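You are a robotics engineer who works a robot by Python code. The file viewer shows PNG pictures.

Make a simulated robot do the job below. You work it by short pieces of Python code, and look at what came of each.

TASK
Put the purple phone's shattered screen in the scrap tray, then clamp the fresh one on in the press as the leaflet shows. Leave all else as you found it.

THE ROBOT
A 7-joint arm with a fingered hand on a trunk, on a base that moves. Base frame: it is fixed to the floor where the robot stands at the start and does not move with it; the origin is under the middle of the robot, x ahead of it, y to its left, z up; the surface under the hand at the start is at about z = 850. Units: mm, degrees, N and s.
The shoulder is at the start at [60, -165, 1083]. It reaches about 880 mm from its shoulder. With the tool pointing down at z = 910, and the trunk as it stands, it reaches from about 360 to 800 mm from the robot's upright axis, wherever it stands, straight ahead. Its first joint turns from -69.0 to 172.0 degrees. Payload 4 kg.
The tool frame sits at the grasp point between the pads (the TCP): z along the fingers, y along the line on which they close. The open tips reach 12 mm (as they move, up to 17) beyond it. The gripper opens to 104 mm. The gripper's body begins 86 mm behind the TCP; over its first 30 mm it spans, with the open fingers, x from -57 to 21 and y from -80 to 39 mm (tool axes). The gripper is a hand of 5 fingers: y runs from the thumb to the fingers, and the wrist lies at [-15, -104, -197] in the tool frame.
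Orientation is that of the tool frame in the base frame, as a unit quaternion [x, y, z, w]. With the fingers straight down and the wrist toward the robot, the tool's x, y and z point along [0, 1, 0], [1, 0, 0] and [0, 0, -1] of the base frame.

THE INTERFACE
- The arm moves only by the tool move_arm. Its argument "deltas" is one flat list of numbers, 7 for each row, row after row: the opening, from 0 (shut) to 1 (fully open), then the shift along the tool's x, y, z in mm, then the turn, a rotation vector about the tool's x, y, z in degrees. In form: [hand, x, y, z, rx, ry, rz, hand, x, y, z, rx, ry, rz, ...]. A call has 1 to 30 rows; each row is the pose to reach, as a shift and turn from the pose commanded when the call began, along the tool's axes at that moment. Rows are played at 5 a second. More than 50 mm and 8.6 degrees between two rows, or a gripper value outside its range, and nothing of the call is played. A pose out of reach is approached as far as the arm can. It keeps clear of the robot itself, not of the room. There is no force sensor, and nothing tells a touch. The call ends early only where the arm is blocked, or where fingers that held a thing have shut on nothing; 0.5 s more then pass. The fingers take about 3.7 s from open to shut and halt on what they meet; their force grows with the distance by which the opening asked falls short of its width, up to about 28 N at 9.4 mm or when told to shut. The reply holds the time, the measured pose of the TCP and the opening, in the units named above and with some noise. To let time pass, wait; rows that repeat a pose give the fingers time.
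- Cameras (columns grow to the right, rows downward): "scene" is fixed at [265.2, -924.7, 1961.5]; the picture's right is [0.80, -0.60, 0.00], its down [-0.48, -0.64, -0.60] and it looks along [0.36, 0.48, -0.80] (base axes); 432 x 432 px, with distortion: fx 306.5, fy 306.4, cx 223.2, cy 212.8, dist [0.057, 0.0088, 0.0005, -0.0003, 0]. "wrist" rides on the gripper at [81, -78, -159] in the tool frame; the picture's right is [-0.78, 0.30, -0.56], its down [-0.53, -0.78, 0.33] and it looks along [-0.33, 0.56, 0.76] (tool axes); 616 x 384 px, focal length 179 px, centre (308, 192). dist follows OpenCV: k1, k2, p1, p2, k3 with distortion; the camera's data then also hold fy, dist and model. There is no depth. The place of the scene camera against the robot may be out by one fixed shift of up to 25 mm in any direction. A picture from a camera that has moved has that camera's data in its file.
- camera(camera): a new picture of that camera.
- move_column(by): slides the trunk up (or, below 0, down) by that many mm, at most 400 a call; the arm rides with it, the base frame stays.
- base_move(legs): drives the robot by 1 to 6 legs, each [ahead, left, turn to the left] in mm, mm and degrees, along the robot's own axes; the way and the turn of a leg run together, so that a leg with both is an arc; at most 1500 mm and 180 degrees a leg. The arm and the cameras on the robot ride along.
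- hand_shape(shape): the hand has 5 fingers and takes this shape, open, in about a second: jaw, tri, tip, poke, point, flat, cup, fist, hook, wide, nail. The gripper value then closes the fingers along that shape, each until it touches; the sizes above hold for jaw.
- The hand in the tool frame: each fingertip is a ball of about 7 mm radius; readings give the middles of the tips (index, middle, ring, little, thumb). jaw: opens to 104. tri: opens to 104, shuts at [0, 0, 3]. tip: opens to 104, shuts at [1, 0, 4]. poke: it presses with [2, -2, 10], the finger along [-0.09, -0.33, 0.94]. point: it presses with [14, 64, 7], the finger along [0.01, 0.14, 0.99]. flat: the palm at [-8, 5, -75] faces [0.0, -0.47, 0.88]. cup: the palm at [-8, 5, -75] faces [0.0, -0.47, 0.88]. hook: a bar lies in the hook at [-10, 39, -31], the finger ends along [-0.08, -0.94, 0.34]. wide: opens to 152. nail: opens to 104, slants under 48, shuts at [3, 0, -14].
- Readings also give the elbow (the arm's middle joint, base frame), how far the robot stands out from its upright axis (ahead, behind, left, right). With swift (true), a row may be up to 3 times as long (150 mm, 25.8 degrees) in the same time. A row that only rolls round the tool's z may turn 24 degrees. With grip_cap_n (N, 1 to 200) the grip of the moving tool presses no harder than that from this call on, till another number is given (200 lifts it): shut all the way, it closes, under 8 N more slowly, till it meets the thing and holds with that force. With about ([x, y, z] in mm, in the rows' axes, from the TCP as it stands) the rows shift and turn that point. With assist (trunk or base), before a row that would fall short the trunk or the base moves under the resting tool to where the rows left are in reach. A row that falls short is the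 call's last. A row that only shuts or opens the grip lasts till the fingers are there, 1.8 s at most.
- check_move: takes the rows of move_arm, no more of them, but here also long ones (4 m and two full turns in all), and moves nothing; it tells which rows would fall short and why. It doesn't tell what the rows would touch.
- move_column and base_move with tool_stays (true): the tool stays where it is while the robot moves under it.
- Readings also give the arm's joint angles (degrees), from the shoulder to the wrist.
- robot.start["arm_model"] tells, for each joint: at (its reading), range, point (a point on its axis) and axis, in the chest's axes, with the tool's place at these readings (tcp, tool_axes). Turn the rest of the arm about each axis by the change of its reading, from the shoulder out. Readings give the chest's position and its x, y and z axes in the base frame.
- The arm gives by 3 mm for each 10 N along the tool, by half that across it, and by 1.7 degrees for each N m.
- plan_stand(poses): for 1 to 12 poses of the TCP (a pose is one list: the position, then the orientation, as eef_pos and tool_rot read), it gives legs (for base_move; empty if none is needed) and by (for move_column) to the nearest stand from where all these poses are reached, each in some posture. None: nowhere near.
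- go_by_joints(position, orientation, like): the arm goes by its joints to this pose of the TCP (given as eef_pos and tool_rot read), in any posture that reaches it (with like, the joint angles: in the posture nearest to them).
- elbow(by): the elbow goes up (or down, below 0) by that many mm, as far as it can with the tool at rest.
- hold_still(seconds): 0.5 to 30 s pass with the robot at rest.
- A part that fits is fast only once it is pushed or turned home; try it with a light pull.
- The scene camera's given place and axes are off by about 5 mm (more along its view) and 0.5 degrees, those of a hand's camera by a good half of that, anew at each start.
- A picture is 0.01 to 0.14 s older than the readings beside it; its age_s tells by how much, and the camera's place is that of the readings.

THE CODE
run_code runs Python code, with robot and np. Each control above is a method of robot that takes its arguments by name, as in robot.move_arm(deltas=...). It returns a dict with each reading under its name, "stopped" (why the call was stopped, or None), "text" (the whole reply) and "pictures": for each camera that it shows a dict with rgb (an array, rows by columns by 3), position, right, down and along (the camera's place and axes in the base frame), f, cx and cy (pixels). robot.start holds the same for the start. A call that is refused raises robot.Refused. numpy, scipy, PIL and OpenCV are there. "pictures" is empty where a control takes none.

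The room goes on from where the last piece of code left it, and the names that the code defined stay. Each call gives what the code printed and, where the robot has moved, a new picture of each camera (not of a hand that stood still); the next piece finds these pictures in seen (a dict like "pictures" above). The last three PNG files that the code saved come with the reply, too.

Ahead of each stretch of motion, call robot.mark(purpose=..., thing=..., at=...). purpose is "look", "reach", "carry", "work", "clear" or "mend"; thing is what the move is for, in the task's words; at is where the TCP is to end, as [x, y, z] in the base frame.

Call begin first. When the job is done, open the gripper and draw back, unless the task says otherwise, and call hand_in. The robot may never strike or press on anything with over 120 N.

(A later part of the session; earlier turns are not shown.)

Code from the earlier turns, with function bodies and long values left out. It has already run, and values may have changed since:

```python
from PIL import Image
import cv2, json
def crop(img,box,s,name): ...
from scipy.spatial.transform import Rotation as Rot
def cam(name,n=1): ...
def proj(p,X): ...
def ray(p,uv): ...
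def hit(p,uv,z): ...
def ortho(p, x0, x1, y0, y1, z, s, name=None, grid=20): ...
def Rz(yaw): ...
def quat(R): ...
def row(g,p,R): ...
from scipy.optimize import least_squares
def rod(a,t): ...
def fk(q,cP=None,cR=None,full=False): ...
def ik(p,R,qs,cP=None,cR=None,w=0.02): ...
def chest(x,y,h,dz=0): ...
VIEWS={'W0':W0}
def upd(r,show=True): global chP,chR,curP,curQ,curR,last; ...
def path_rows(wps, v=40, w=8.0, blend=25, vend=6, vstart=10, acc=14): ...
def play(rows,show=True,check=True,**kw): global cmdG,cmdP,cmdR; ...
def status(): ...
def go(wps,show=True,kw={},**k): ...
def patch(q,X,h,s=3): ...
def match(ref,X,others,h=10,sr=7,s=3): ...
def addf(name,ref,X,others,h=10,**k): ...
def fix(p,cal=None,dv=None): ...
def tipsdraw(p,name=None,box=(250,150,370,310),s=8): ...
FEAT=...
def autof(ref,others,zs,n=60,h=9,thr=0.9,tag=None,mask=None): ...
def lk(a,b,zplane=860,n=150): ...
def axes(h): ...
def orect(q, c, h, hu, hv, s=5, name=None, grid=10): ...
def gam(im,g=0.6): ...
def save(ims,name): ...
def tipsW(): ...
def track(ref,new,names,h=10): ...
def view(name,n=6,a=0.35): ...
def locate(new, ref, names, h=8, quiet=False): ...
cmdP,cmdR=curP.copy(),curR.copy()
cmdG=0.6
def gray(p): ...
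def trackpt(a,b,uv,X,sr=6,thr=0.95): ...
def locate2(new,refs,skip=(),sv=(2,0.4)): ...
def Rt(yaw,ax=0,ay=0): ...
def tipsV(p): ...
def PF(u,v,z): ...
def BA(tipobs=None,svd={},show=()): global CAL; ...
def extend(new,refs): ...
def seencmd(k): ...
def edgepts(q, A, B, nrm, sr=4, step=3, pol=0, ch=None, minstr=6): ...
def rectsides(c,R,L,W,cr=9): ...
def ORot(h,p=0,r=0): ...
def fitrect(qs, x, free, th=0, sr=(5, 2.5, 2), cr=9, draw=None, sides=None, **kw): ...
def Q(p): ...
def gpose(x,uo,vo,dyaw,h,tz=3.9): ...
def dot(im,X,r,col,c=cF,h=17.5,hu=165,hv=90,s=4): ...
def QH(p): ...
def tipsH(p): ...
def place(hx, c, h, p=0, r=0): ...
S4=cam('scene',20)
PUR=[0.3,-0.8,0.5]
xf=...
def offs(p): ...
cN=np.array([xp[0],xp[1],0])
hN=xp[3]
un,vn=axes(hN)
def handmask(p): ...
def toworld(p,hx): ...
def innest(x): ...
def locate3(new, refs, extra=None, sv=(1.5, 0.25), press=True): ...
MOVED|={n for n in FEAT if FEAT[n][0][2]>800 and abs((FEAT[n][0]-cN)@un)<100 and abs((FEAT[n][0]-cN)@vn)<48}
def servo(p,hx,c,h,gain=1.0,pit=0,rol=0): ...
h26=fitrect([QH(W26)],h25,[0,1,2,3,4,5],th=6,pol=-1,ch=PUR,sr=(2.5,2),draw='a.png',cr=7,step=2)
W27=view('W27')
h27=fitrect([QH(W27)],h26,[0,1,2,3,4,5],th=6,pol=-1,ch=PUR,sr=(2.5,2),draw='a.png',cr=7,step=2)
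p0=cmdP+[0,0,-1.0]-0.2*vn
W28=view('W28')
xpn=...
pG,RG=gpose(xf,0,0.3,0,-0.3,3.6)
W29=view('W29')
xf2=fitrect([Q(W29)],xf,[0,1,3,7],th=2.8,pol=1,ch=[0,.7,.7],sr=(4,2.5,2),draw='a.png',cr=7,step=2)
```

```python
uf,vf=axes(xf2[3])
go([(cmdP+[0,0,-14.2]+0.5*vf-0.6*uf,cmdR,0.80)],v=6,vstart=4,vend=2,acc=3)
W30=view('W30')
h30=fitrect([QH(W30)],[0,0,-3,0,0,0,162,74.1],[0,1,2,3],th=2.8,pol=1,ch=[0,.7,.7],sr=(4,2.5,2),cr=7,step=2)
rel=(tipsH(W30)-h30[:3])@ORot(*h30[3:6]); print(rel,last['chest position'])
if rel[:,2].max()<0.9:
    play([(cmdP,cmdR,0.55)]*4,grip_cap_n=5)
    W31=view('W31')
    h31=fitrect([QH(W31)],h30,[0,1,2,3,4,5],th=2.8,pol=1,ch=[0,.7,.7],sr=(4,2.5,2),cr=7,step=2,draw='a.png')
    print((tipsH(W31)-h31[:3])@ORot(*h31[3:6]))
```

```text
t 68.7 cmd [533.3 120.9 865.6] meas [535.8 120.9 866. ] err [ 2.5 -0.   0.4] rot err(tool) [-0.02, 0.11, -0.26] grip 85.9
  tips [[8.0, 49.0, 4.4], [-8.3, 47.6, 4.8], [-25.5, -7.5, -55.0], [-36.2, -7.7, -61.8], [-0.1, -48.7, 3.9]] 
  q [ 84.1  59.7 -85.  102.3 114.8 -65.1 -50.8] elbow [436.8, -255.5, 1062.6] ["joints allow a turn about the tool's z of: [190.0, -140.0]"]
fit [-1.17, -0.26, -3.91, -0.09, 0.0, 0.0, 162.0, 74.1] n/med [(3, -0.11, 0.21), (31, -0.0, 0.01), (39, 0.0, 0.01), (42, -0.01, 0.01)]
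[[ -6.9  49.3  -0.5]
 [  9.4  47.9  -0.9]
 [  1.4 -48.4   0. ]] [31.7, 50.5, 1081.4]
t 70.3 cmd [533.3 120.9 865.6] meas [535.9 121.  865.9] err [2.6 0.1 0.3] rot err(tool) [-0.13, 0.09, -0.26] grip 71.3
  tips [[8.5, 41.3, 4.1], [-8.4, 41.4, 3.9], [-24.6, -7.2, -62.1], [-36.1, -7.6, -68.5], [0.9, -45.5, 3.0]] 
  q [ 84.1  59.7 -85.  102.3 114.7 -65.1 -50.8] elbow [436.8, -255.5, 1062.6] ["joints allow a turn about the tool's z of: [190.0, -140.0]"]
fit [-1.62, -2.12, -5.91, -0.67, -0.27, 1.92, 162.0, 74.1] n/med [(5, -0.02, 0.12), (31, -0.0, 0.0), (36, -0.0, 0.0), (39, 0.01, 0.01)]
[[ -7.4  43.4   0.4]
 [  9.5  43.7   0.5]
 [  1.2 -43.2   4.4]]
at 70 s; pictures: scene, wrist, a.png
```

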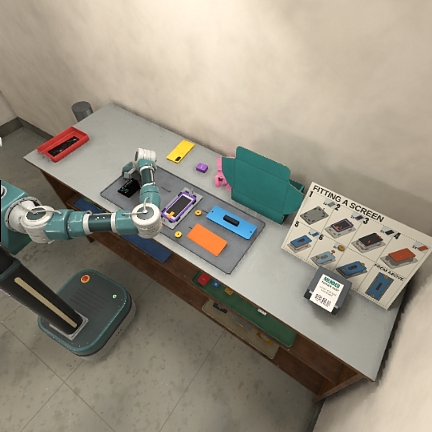

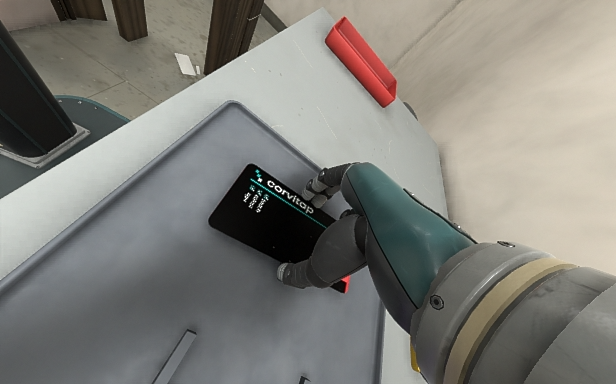

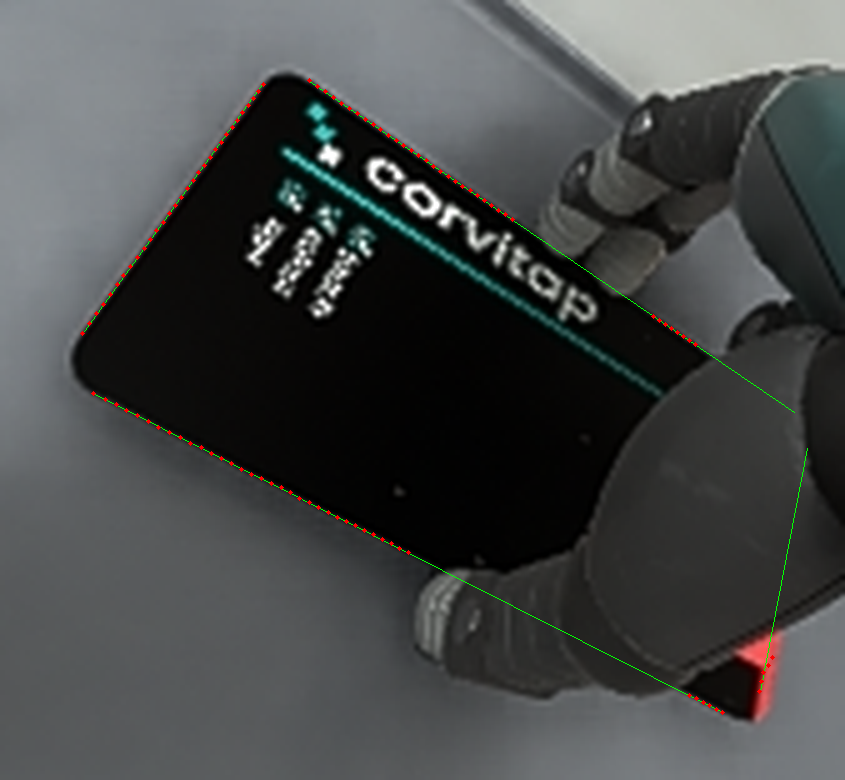

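```python
_ep=edgepts
CHFAR=None
def fitrect(qs,x,free,th=0,sr=(5,2.5,2),cr=9,draw=None,sides=None,per={},**kw):
    x=np.array(x,float); free=list(free)
    def lines(x,q):
        R=ORot(*x[3:6]); o={}
        for k,(A,B,n) in rectsides(x[:3],R,x[6],x[7],cr).items():
            if sides and k not in sides: continue
            dz=-th*R[:,2] if (q['position']-A)@n>0 else 0
            o[k]=(A+dz,B+dz,n)
        return o
    for s_ in sr:
        E=[{k:edgepts(q,A,B,n,s_,**{**kw,**per.get(k,{})}) for k,(A,B,n) in lines(x,q).items()} for q in qs]
        def f(y,split=False):
            xx=x.copy(); xx[free]=y; res=[]
            for q,e in zip(qs,E):
                for k,(A,B,n) in lines(xx,q).items():
                    a,b=proj(q,A),proj(q,B); d=(b-a)/np.linalg.norm(b-a); res.append((e[k]-a)@np.array([-d[1],d[0]]))
            return res if split else np.concatenate(res+[(y-x[free])*1e-3])
        s=least_squares(f,x[free],loss='cauchy',f_scale=0.3*s_/2); x[free]=s.x
    print('fit',np.round(x,2).tolist(),'n/med',[(len(r),round(float(np.median(r)),2),round(float(np.median(abs(r))),2)) if len(r) else 0 for r in f(x[free],True)])
    if draw:
        q=qs[0]; al=np.vstack(list(E[0].values())); lo=np.maximum(al.min(0)-25,0).astype(int); hi=np.minimum(al.max(0)+25,[616,384]).astype(int); sc=5
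        im=np.array(Image.fromarray(q['rgb']).crop((*lo,*hi)).resize(tuple((hi-lo)*sc),Image.LANCZOS))
        for A,B,n in lines(x,q).values(): cv2.line(im,*[tuple(int(z) for z in (proj(q,P_)+0.5-lo)*sc) for P_ in (A,B)],(0,255,0),1)
        for u_ in al: cv2.circle(im,tuple(int(z) for z in (u_+0.5-lo)*sc),2,(255,0,0),-1)
        Image.fromarray(im).save(draw)
    return x
FS=dict(th=2.8,pol=1,ch=[0,.7,.7],cr=7,step=2,per={'far':dict(ch=[-1,0,0])})
h30=fitrect([QH(W30)],[-1.2,-0.3,-3.9,0,0,0,162,74.1],[0,1,2,3,6],sr=(4,2.5,2),**FS)
h31=fitrect([QH(W31)],[-1.2,-2,-3.9,0,0,0,h30[6],74.1],[0,1,2,3,4,5],sr=(4,2.5,2),**FS)
print((tipsH(W31)-h31[:3])@ORot(*h31[3:6]))
robot.mark(purpose='carry',thing="fresh screen",at=(cN+[0,0,877]).tolist())
go([(cmdP+[0,0,9],cmdR,cmdG)],v=5,vstart=2,vend=4,acc=2)
W32=view('W32')
h32=fitrect([QH(W32)],h31,[0,1,2,3,4,5],sr=(4,2.5,2),draw='a.png',**FS)
print((tipsH(W32)-h32[:3])@ORot(*h32[3:6]))
```

```text
fit [-1.2, -0.27, -3.92, -0.1, 0.0, 0.0, 161.95, 74.1] n/med [(4, 0.01, 0.17), (31, -0.01, 0.01), (39, 0.0, 0.0), (40, -0.01, 0.01)]
fit [-1.61, -2.8, -3.57, -0.63, -0.21, -0.17, 161.95, 74.1] n/med [(6, -0.02, 0.13), (31, -0.0, 0.0), (37, 0.0, 0.01), (39, 0.0, 0.01)]
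[[ -7.4  44.   -0.4]
 [  9.5  44.3  -0.2]
 [  1.2 -42.7   0.4]]
t 71.3 cmd [533.3 120.9 874.6] meas [533.6 120.6 873.9] err [ 0.3 -0.3 -0.7] rot err(tool) [-0.11, -0.02, -0.26] grip 71.3
  tips [[8.5, 41.3, 4.1], [-8.4, 41.4, 3.9], [-25.3, -6.0, -63.7], [-37.5, -6.0, -69.1], [0.9, -45.5, 3.0]] 
  q [ 84.8  59.8 -84.5 102.6 115.  -65.9 -50. ] elbow [436.3, -255.1, 1063.2] ["joints allow a turn about the tool's z of: [190.0, -140.0]"]
fit [-1.63, -2.77, -3.59, -0.66, -1.21, -0.34, 161.95, 74.1] n/med [(6, 0.01, 0.2), (31, -0.01, 0.01), (37, 0.01, 0.01), (39, 0.0, 0.11)]
[[ -7.4  44.   -0.1]
 [  9.5  44.3  -0.2]
 [  1.2 -42.7   0.3]]
at 71 s; pictures: scene, wrist, a.png
```

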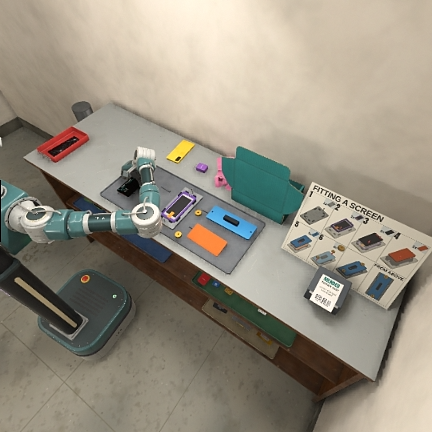

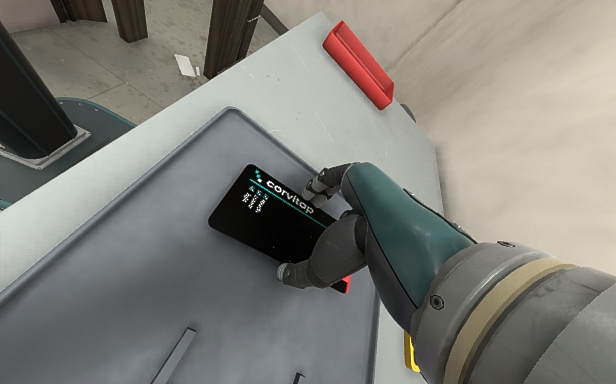

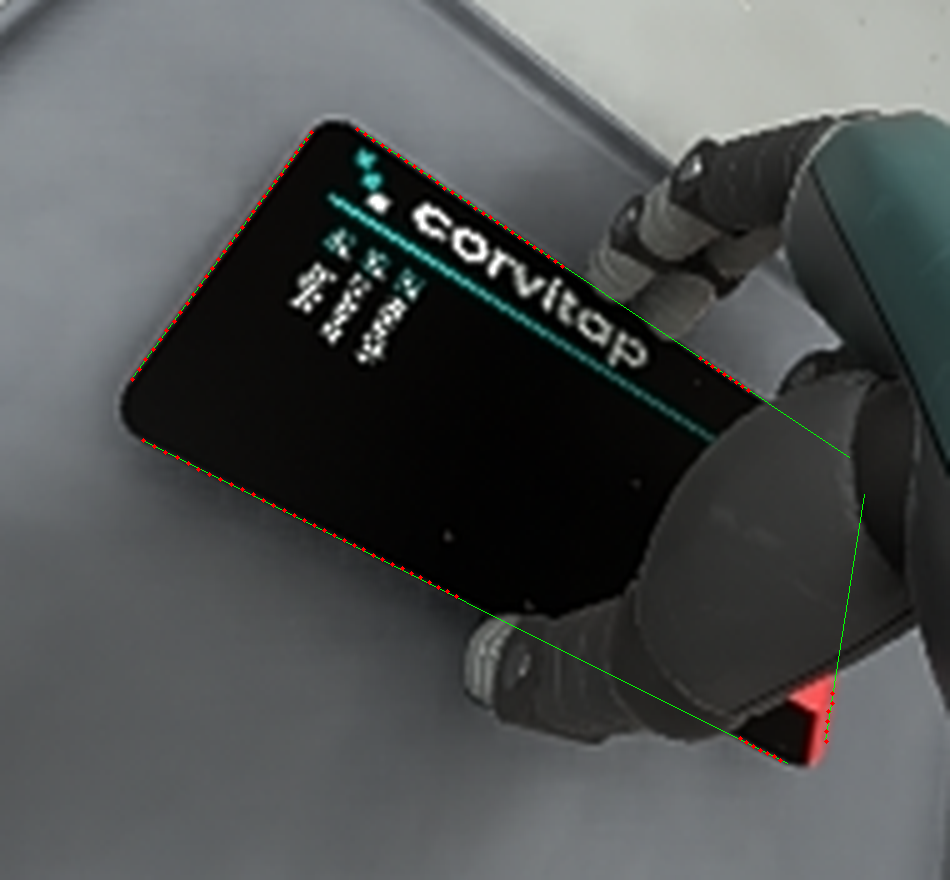

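```python
pA,RA=place(h32,cN+[0,0,880.5],hN); o=np.array([0.9,-0.4,-0.7]); RA=RA@Rot.from_rotvec([0.2,0.1,0],degrees=True).as_matrix()
go([(cmdP+[3,-10,22],cmdR,cmdG),(pA-o+[0,0,13],RA,cmdG),(pA-o,RA,cmdG)],v=32,vstart=5,acc=7,vend=3,blend=6)
W33=view('W33'); MOVED|={n for n in FEAT if FEAT[n][0][2]>800 and abs((FEAT[n][0]-xf[:3])@uf)<100 and abs((FEAT[n][0]-xf[:3])@vf)<55}
locate3('W33',['W22','W4','W3','W2'])
h33=fitrect([QH(W33)],h32,[0,1,2,3,4,5],sr=(3,2,1.5),draw='a.png',**FS); innest(toworld(W33,h33))
print((tipsH(W33)-h33[:3])@ORot(*h33[3:6]))
orect(fix(W33),cN+[0,0,880.5],hN,120,70,5,'b.png');
```

```text
t 74.5 cmd [ 626.  -123.8  884.8] meas [ 626.  -124.1  884.1] err [-0.  -0.3 -0.7] rot err(tool) [0.19, -0.13, -0.07] grip 71.3
  tips [[8.5, 41.3, 4.1], [-8.4, 41.4, 3.9], [-25.3, -6.0, -63.7], [-37.5, -6.0, -69.1], [0.9, -45.5, 3.0]] 
  q [ 83.3  75.7 -81.1  76.3 124.5 -89.5 -84.4] elbow [377.1, -328.6, 1072.9] ["joints allow a turn about the tool's z of: [240.0, -90.0]"]
W33 16 pts {'far': 14, 'near': 32, 'left': 32, 'right': 59} seen-cmd [0.69, -0.78, -0.32] rot [0.18, -0.23, -0.04] sd [0.05, 0.03, 0.09, 0.04, 0.03, 0.02] med 0.21
fit [-1.54, -5.38, -1.1, -0.49, -0.91, 1.86, 161.95, 74.1] n/med [(8, 0.01, 0.05), (29, -0.0, 0.11), (35, -0.01, 0.05), (39, 0.24, 0.54)]
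in nest frame u,v,z [-0.14, -2.92, 883.38] dheading,pitch,roll [0.22, 0.17, 1.83]
[[ -7.4  46.5  -4.4]
 [  9.5  46.7  -4.5]
 [  0.9 -40.2  -0.6]]
at 75 s; pictures: scene, wrist, a.png, b.png
```

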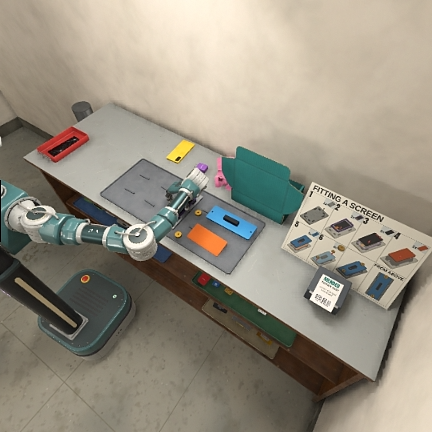

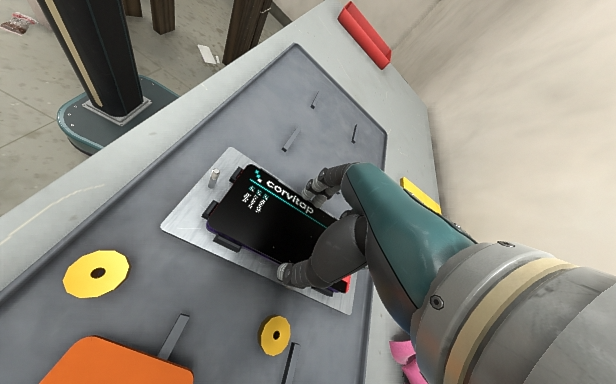

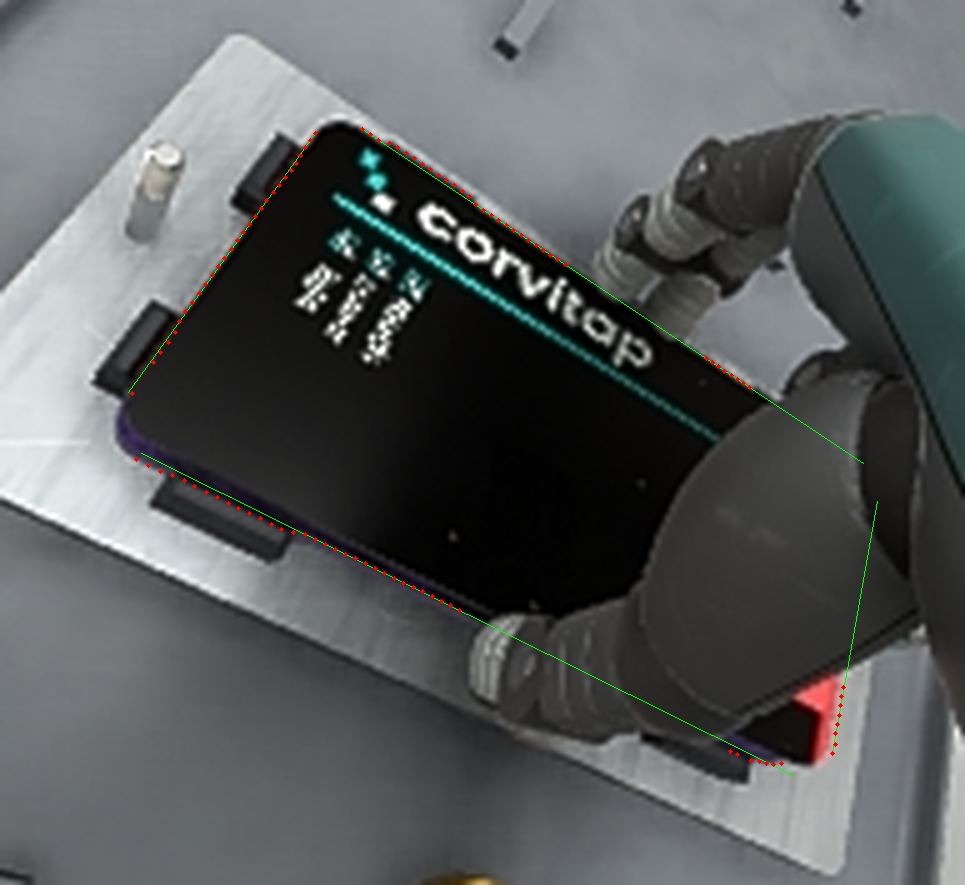

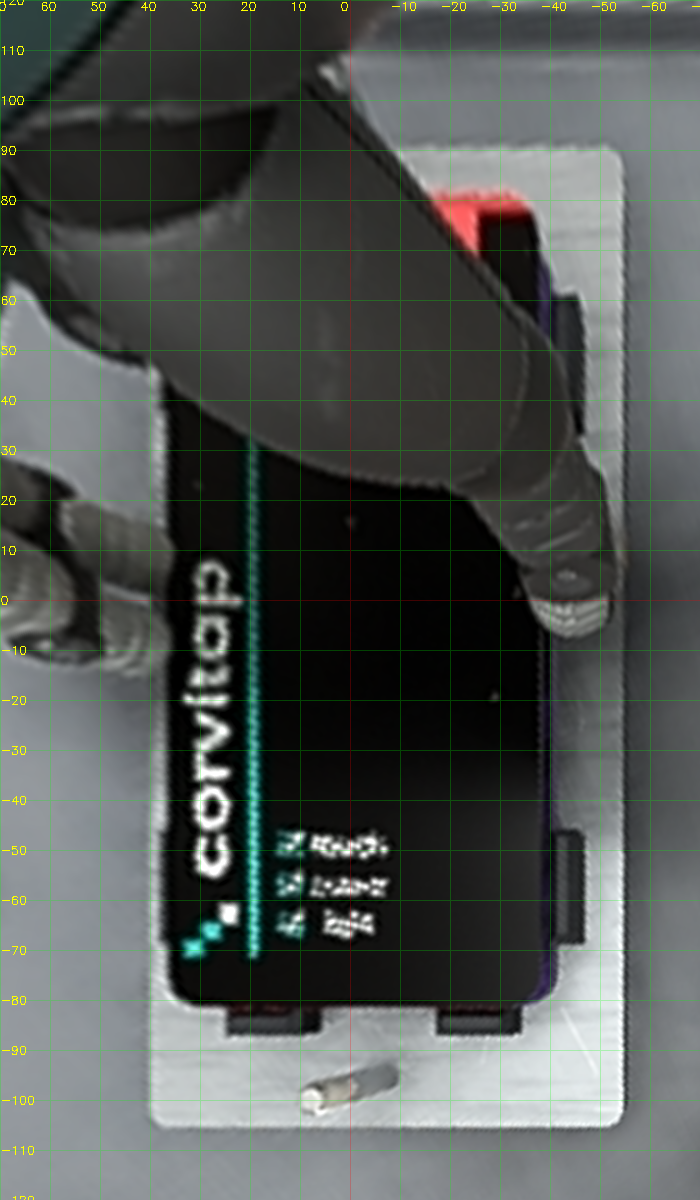

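```python
h33=fitrect([QH(W33)],h32,[0,1,3,4],sr=(2,1.5),sides=('far','near','left'),**FS); xw=toworld(W33,h33); innest(xw)
d=xw[:3]-cN; d[2]=0
if np.linalg.norm(d)<1:
    p0=cmdP-0.5*d; dz=872.8-xw[2]
    play([(p0+[0,0,dz*t],cmdR,cmdG) for t in (0.2,0.5,0.75,0.92,1)]); print(last['chest position'])
    W34=view('W34'); locate3('W34',['W22','W4','W3','W2'])
    h34=fitrect([QH(W34)],h33,[0,1,3,4],sr=(2,1.5),sides=('far','near','left'),draw='a.png',**FS); innest(toworld(W34,h34))
    orect(fix(W34),cN+[0,0,872.8],hN,120,70,5,'b.png');
```

```text
fit [-1.69, -2.71, -3.59, -1.39, -2.43, -0.34, 161.95, 74.1] n/med [(7, -0.1, 0.1), (25, -0.01, 0.08), (36, 0.03, 0.04)]
in nest frame u,v,z [-0.37, -0.25, 880.89] dheading,pitch,roll [-0.69, -1.35, -0.39]
t 75.9 cmd [ 626.1 -123.6  876.7] meas [ 628.2 -124.   877.1] err [ 2.1 -0.4  0.4] rot err(tool) [0.08, -0.15, -0.18] grip 71.3
  tips [[8.5, 41.3, 4.1], [-7.9, 41.1, 3.0], [-25.3, -6.0, -63.7], [-37.5, -6.0, -69.1], [0.9, -45.5, 3.0]] 
  q [ 82.4  75.5 -81.3  75.8 124.6 -88.8 -85.2] elbow [378.8, -327.0, 1071.2] ["joints allow a turn about the tool's z of: [240.0, -100.0]"]
[31.3, 50.4, 1083.7]
W34 13 pts {'far': 15, 'near': 32, 'left': 28, 'right': 58} seen-cmd [1.77, -0.7, 0.03] rot [0.14, -0.22, -0.07] sd [0.05, 0.03, 0.08, 0.05, 0.04, 0.02] med 0.17
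fit [-1.71, -2.56, -3.59, -0.78, -2.01, -0.34, 161.95, 74.1] n/med [(6, 0.02, 0.03), (31, -0.02, 0.02), (37, -0.0, 0.12)]
in nest frame u,v,z [0.83, -0.26, 873.15] dheading,pitch,roll [-0.05, -0.93, -0.34]
at 76 s; pictures: scene, wrist, a.png, b.png
```

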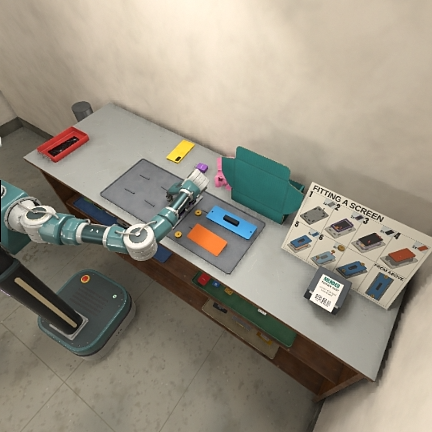

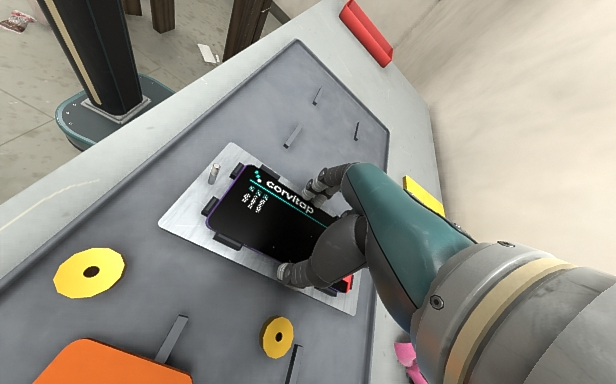

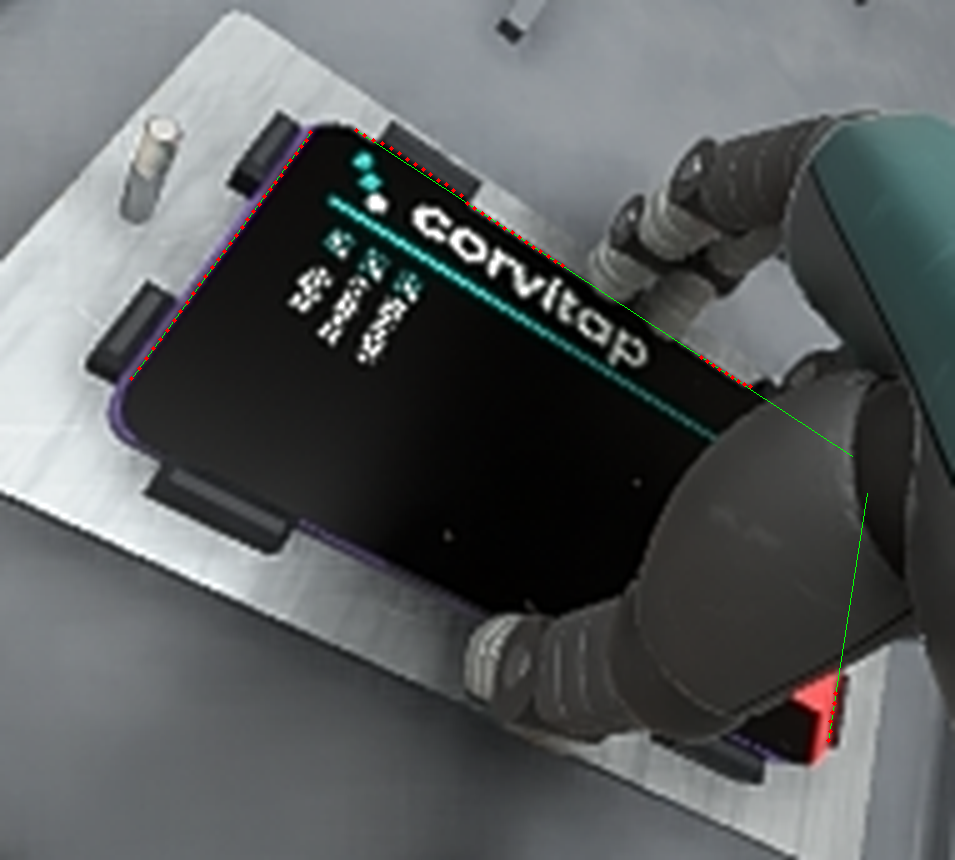

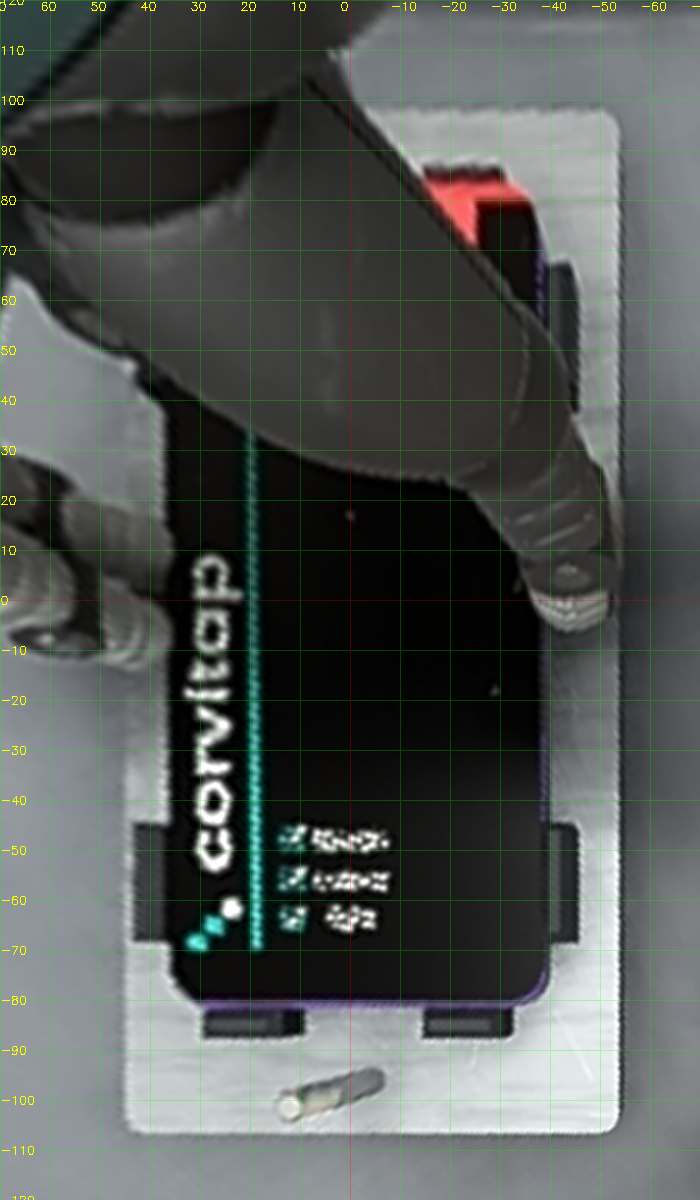

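```python
p0=cmdP-1.2*un+[0,0,-0.3]
play([(p0,cmdR,cmdG)],show=False)
W35=view('W35'); locate3('W35',['W22','W4','W3','W2'])
h35=fitrect([QH(W35)],h34,[0,1,3,4],sr=(2,1.5),sides=('far','near','left'),**FS); xw=toworld(W35,h35); innest(xw)
if abs((xw[:3]-cN)@un)<0.65:
    robot.mark(purpose='clear',thing="fresh screen",at=p0.tolist())
    play([(p0,cmdR,0.84)])
    W36=view('W36'); locate3('W36',['W22','W4','W3','W2'])
    xw=fitrect([Q(W36)],[cN[0],cN[1],872.8,hN,0,0,161.95,74.1],[0,1,3,4],sr=(2,1.5),sides=('far','near','left'),draw='a.png',**FS); innest(xw)
    Image.fromarray(gam(orect(fix(W36),cN+[0,0,872.8],hN,120,70,5),0.8)).save('b.png')
```

```text
W35 11 pts {'far': 16, 'near': 32, 'left': 27, 'right': 59} seen-cmd [1.9, -0.37, -0.18] rot [0.05, -0.22, -0.01] sd [0.05, 0.03, 0.08, 0.04, 0.04, 0.02] med 0.13
fit [-1.43, -2.79, -3.59, -0.5, -1.52, -0.34, 161.95, 74.1] n/med [(6, -0.02, 0.05), (31, 0.02, 0.2), (36, -0.01, 0.05)]
in nest frame u,v,z [0.14, -0.22, 872.63] dheading,pitch,roll [0.18, -0.43, -0.24]
t 77.9 cmd [ 625.  -124.   876.4] meas [ 626.  -125.5  875.2] err [ 1.  -1.5 -1.2] rot err(tool) [0.08, -0.15, -0.07] grip 86.6
  tips [[8.7, 49.7, 4.5], [-8.8, 51.0, 3.0], [-25.2, -6.6, -56.3], [-36.5, -8.1, -63.5], [0.0, -51.8, 3.0]] 
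  q [ 82.3  75.7 -81.3  76.2 124.7 -88.6 -85.2] elbow [378.6, -325.9, 1072.5] ["joints allow a turn about the tool's z of: [240.0, -100.0]"]
W36 12 pts {'far': 16, 'near': 32, 'left': 34, 'right': 56} seen-cmd [1.54, -0.57, -0.82] rot [0.09, -0.18, -0.04] sd [0.05, 0.03, 0.08, 0.05, 0.04, 0.02] med 0.18
fit [626.45, -128.32, 872.8, 19.76, 0.97, 0.0, 161.95, 74.1] n/med [(6, 0.04, 0.04), (31, -0.02, 0.16), (52, 0.01, 0.08)]
in nest frame u,v,z [-0.1, -0.96, 872.8] dheading,pitch,roll [0.8, 0.97, 0.0]
at 78 s; pictures: scene, wrist, a.png, b.png
```

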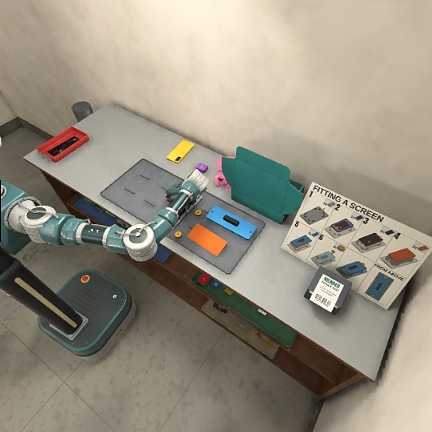

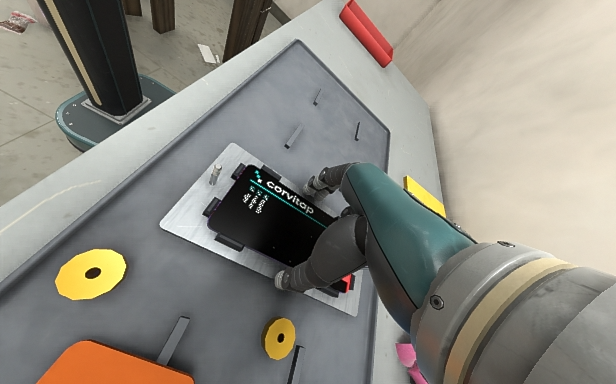

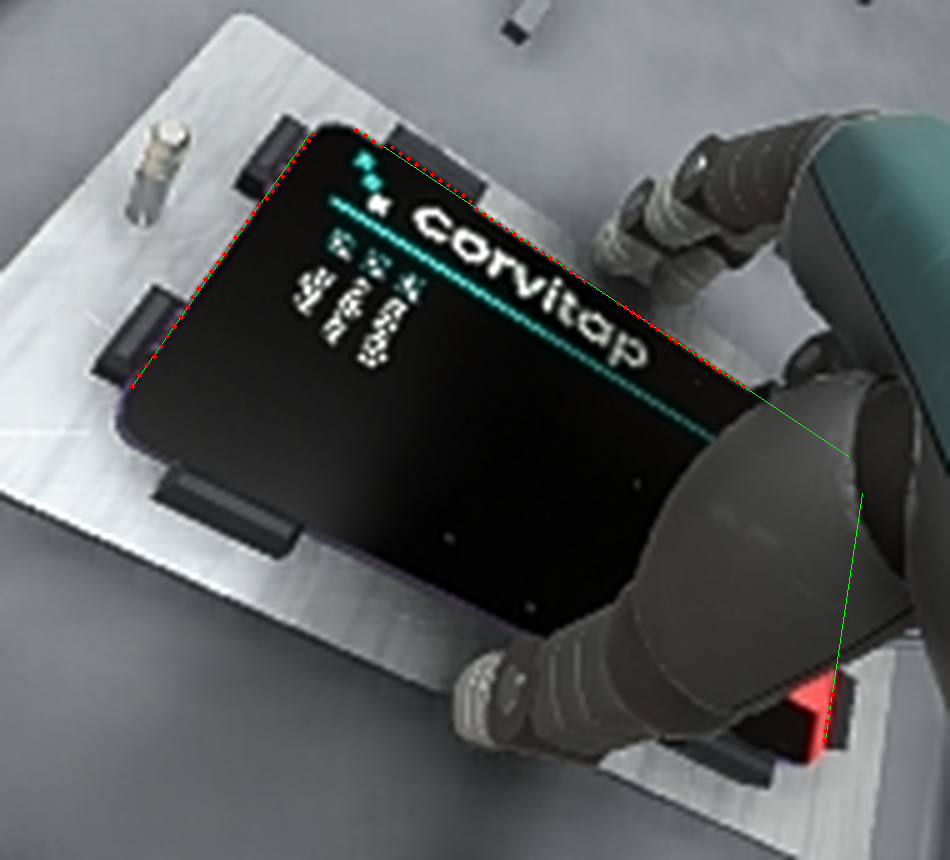

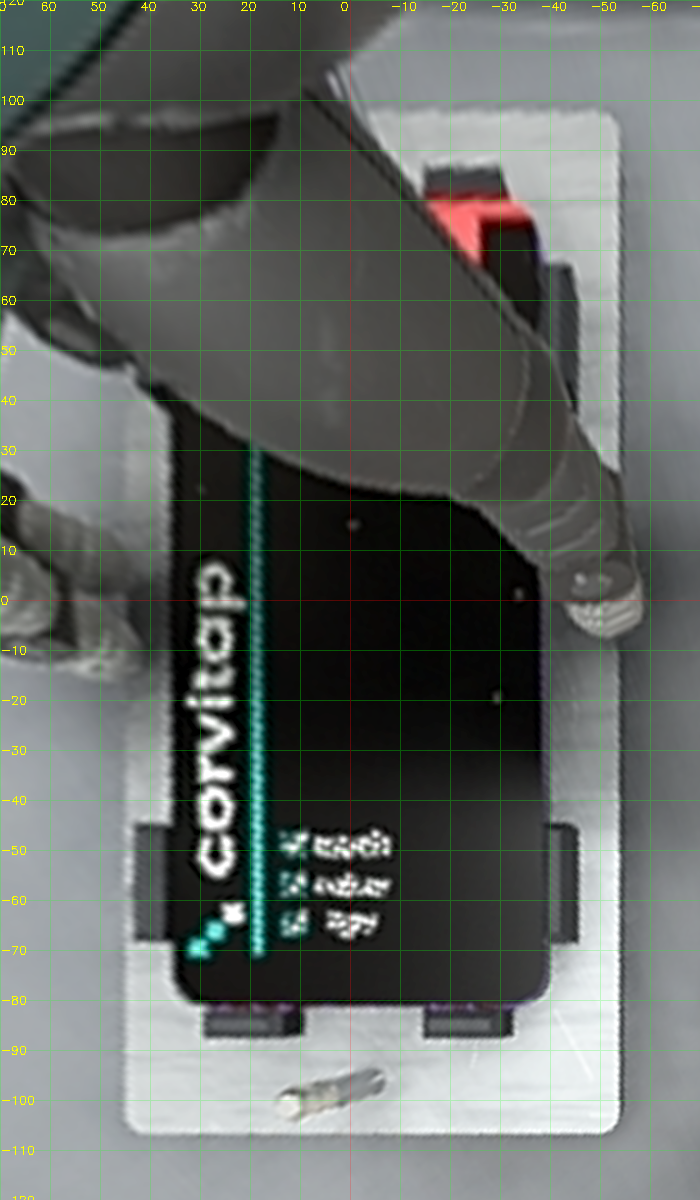

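```python
innest(fitrect([Q(W36)],[cN[0],cN[1],872,hN,0,0,161.95,74.1],[0,1,2,3],sr=(2,1.5),sides=('far','near','left'),**FS))
cPad=np.array([628.,-344,0])
robot.mark(purpose='reach',thing="orange pad of the press",at=(cPad+[0,0,868]).tolist())
go([(cmdP+[0,0,58],cmdR,0.84),(cPad+[0,0,930],Rz(17),0.88)],v=40,w=8.3,vstart=8,acc=12,vend=10,blend=14)
W37=view('W37'); locate3('W37',['W22','W4','W3','W2']) if False else None
crop(W37['rgb'],(100,60,500,384),3.5,'a.png'); orect(fix(W37),(700,-300,865),hN,170,170,3.2,'b.png',20)
S6=cam('scene',12); crop(S6['rgb'],(140,165,270,270),9,'c.png')
```

```text
fit [626.25, -127.45, 871.49, 19.19, 0.0, 0.0, 161.95, 74.1] n/med [(6, 0.0, 0.0), (31, 0.01, 0.2), (52, -0.0, 0.07)]
in nest frame u,v,z [-0.0, -0.07, 871.49] dheading,pitch,roll [0.23, 0.0, 0.0]
t 81.5 cmd [ 628. -344.  930.] meas [ 628.5 -344.6  929.8] err [ 0.5 -0.6 -0.2] rot err(tool) [0.16, 0.02, -0.09] grip 90.2
  tips [[9.4, 52.1, 4.0], [-7.3, 52.6, 4.0], [-25.2, -6.6, -56.3], [-37.6, -8.0, -62.0], [0.0, -54.0, 3.1]] 
  q [ 82.1 106.9 -76.9  90.   98.7 -59.1 -11.1] elbow [211.9, -404.4, 1098.8] ["joints allow a turn about the tool's z of: [110.0, -90.0]"]
at 82 s; pictures: scene, wrist, a.png, b.png, c.png
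```

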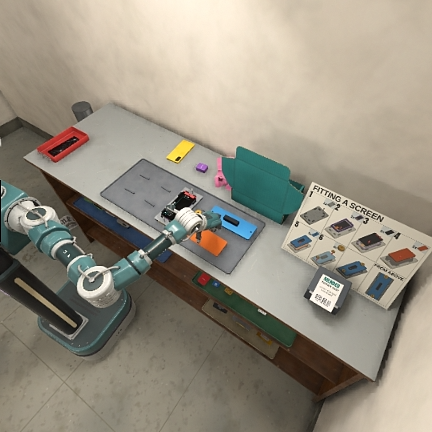

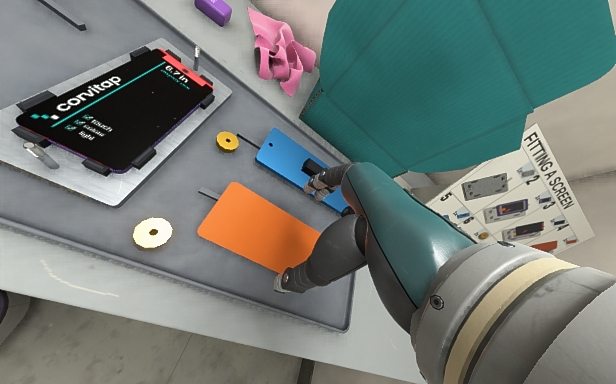

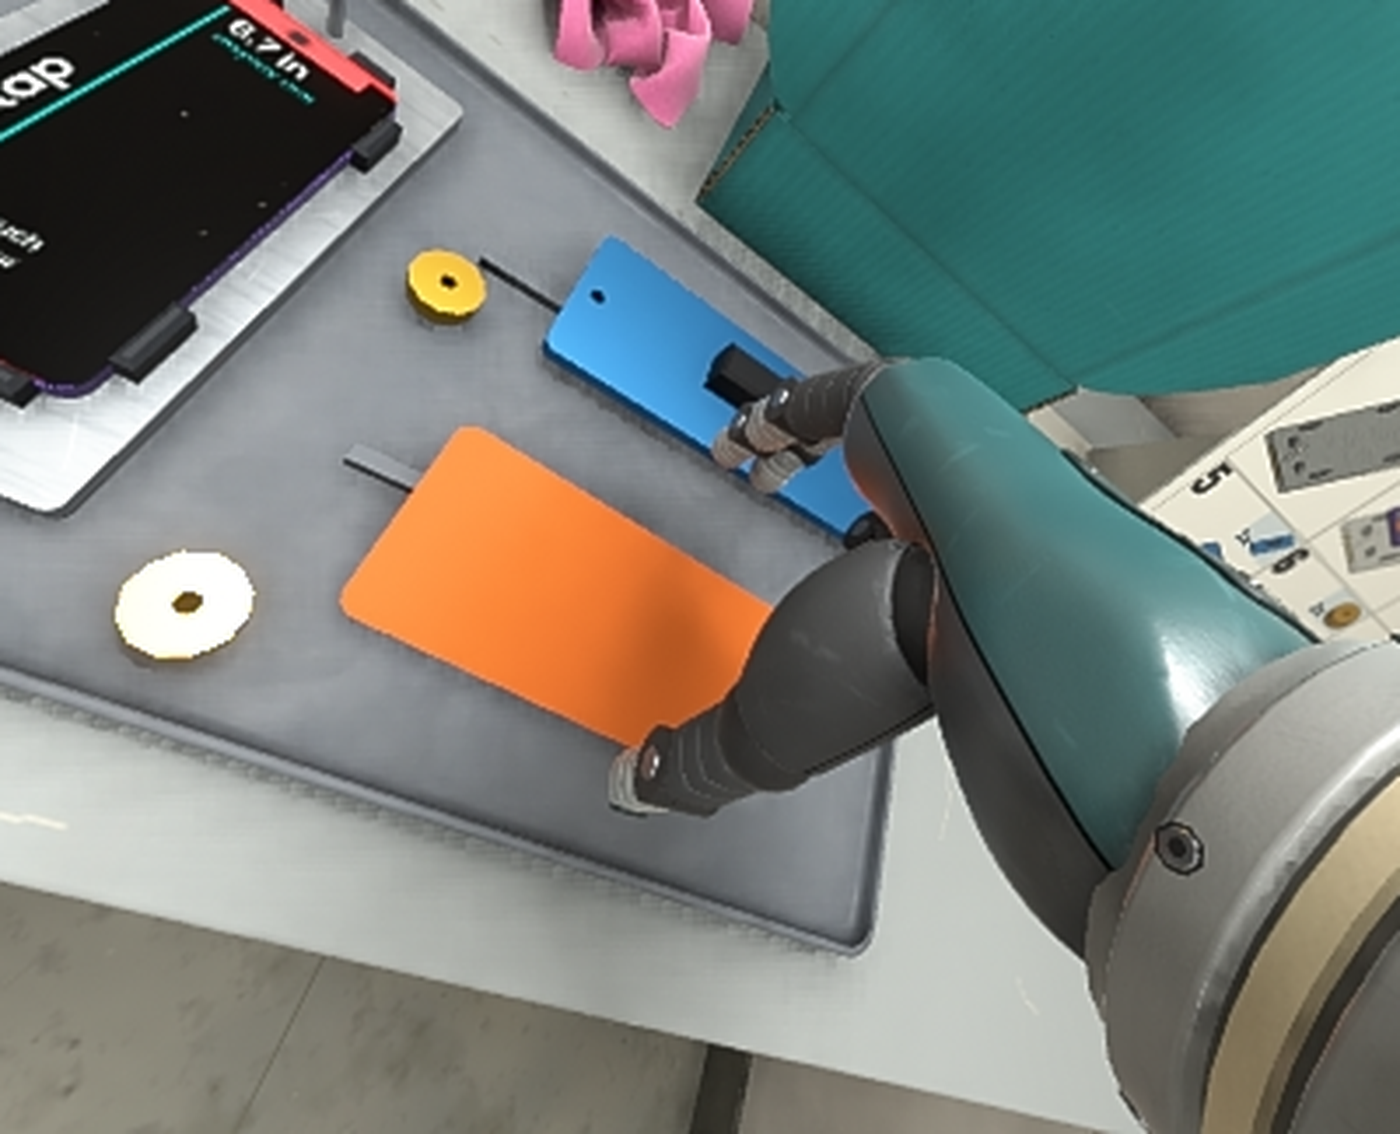

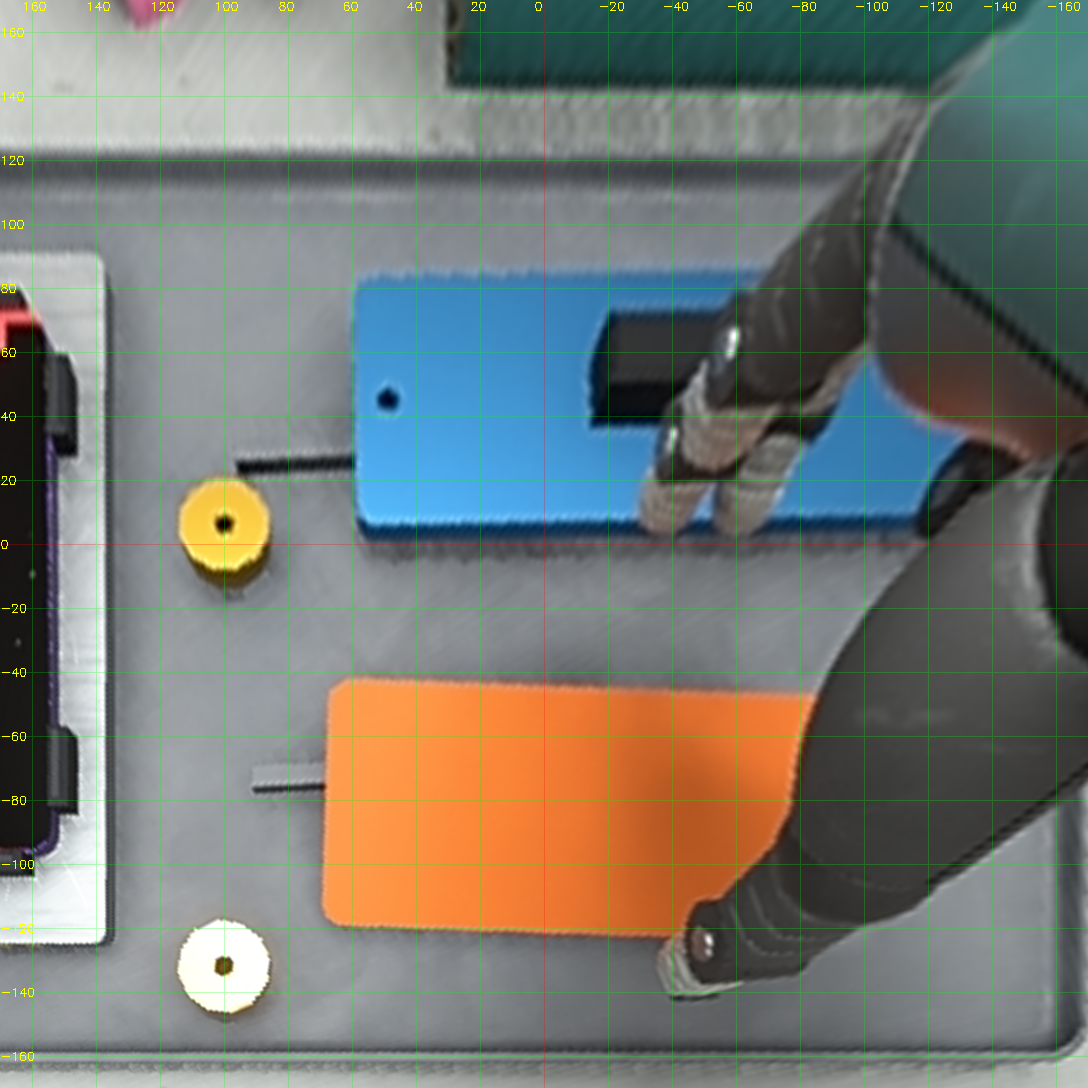

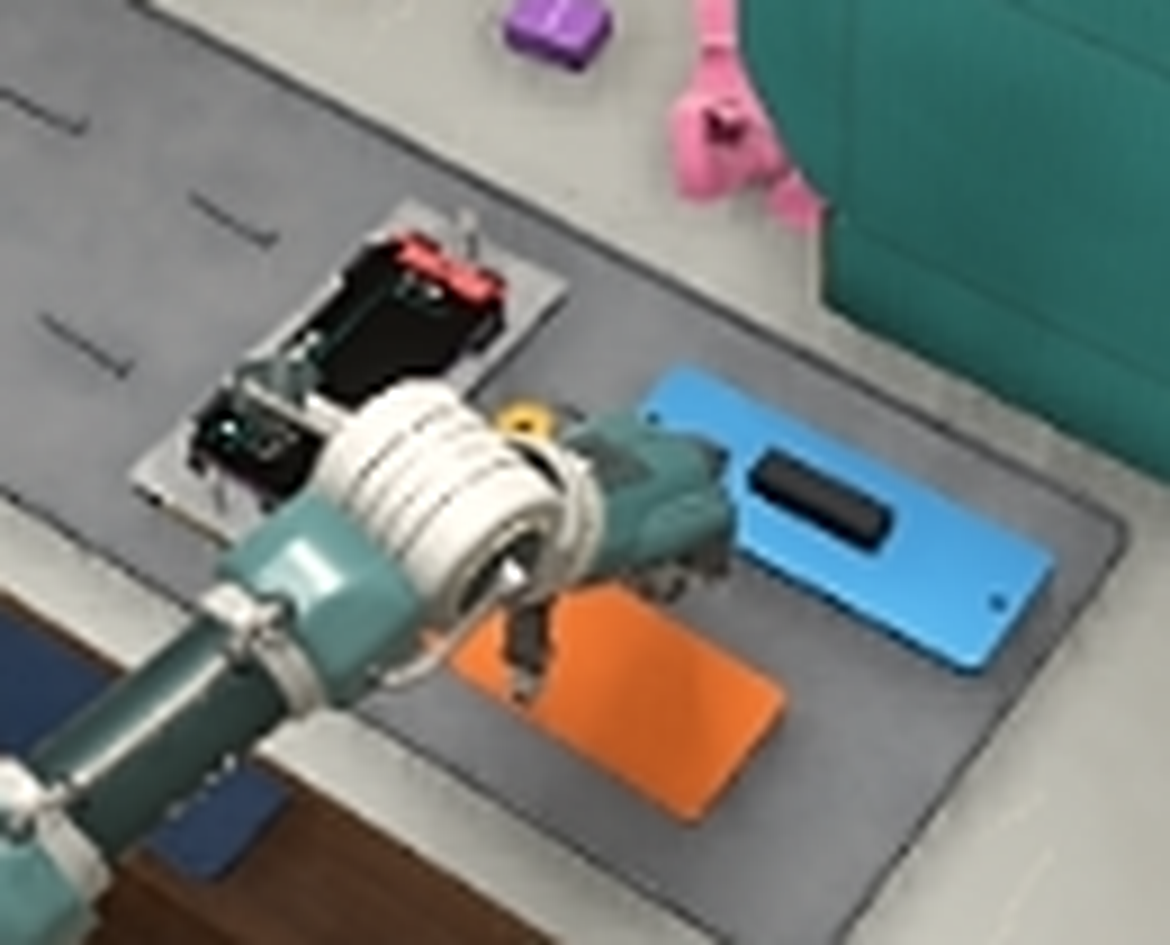

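```python
locate3('W37',[])
OR=dict(pol=-1,ch=[0.7,0,-0.7])
# pad: long axis heading -73 (so that hand yaw = heading+90)
xpad=fitrect([Q(VIEWS[k]) for k in ('W37','W25','W28','W36','W33')],[627,-342,863,-73,0,5,162,75],[0,1,2,3,4,5,7],th=0,sr=(5,3,2),cr=7,sides=('near','left','right'),draw='a.png',**OR)
# scene camera: fit its pose on known things
def scenefix(p,d):
    q=dict(p); Rc=np.stack([p['right'],p['down'],p['along']],1)@Rot.from_rotvec(np.radians(d[3:])).as_matrix(); q['right'],q['down'],q['along']=Rc.T; q['position']=p['position']+d[:3]; return q
SD=np.array([14.7,-7.9,0,0,0,0])
Image.fromarray(orect(scenefix(S4,SD),(700,-300,865),hN,170,270,2.6,None,20)).save('b.png')
im=Image.fromarray(W37['rgb']).crop((410,110,610,260)).resize((1400,1050),Image.LANCZOS).rotate(-55); im.save('c.png')
```

```text
W37 0 pts {'far': 31, 'near': 23, 'left': 0, 'right': 7} seen-cmd [2.63, -1.43, -0.56] rot [0.05, -0.1, 0.03] sd [0.47, 0.26, 0.88, 0.22, 0.15, 0.1] med 0.15
fit [628.03, -341.29, 861.7, -73.01, 0.39, 10.0, 162.0, 74.8] n/med [(21, 0.97, 0.97), (46, -0.01, 0.07), (33, 0.07, 0.07), (21, 0.0, 0.02), 0, (6, -0.48, 0.48), (21, 0.0, 0.01), 0, (4, -0.15, 0.15), (21, -0.0, 0.01), 0, (4, 0.06, 0.06), (21, -0.0, 0.01), 0, (5, 0.05, 0.05)]
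at 82 s; pictures: a.png, b.png, c.png
```

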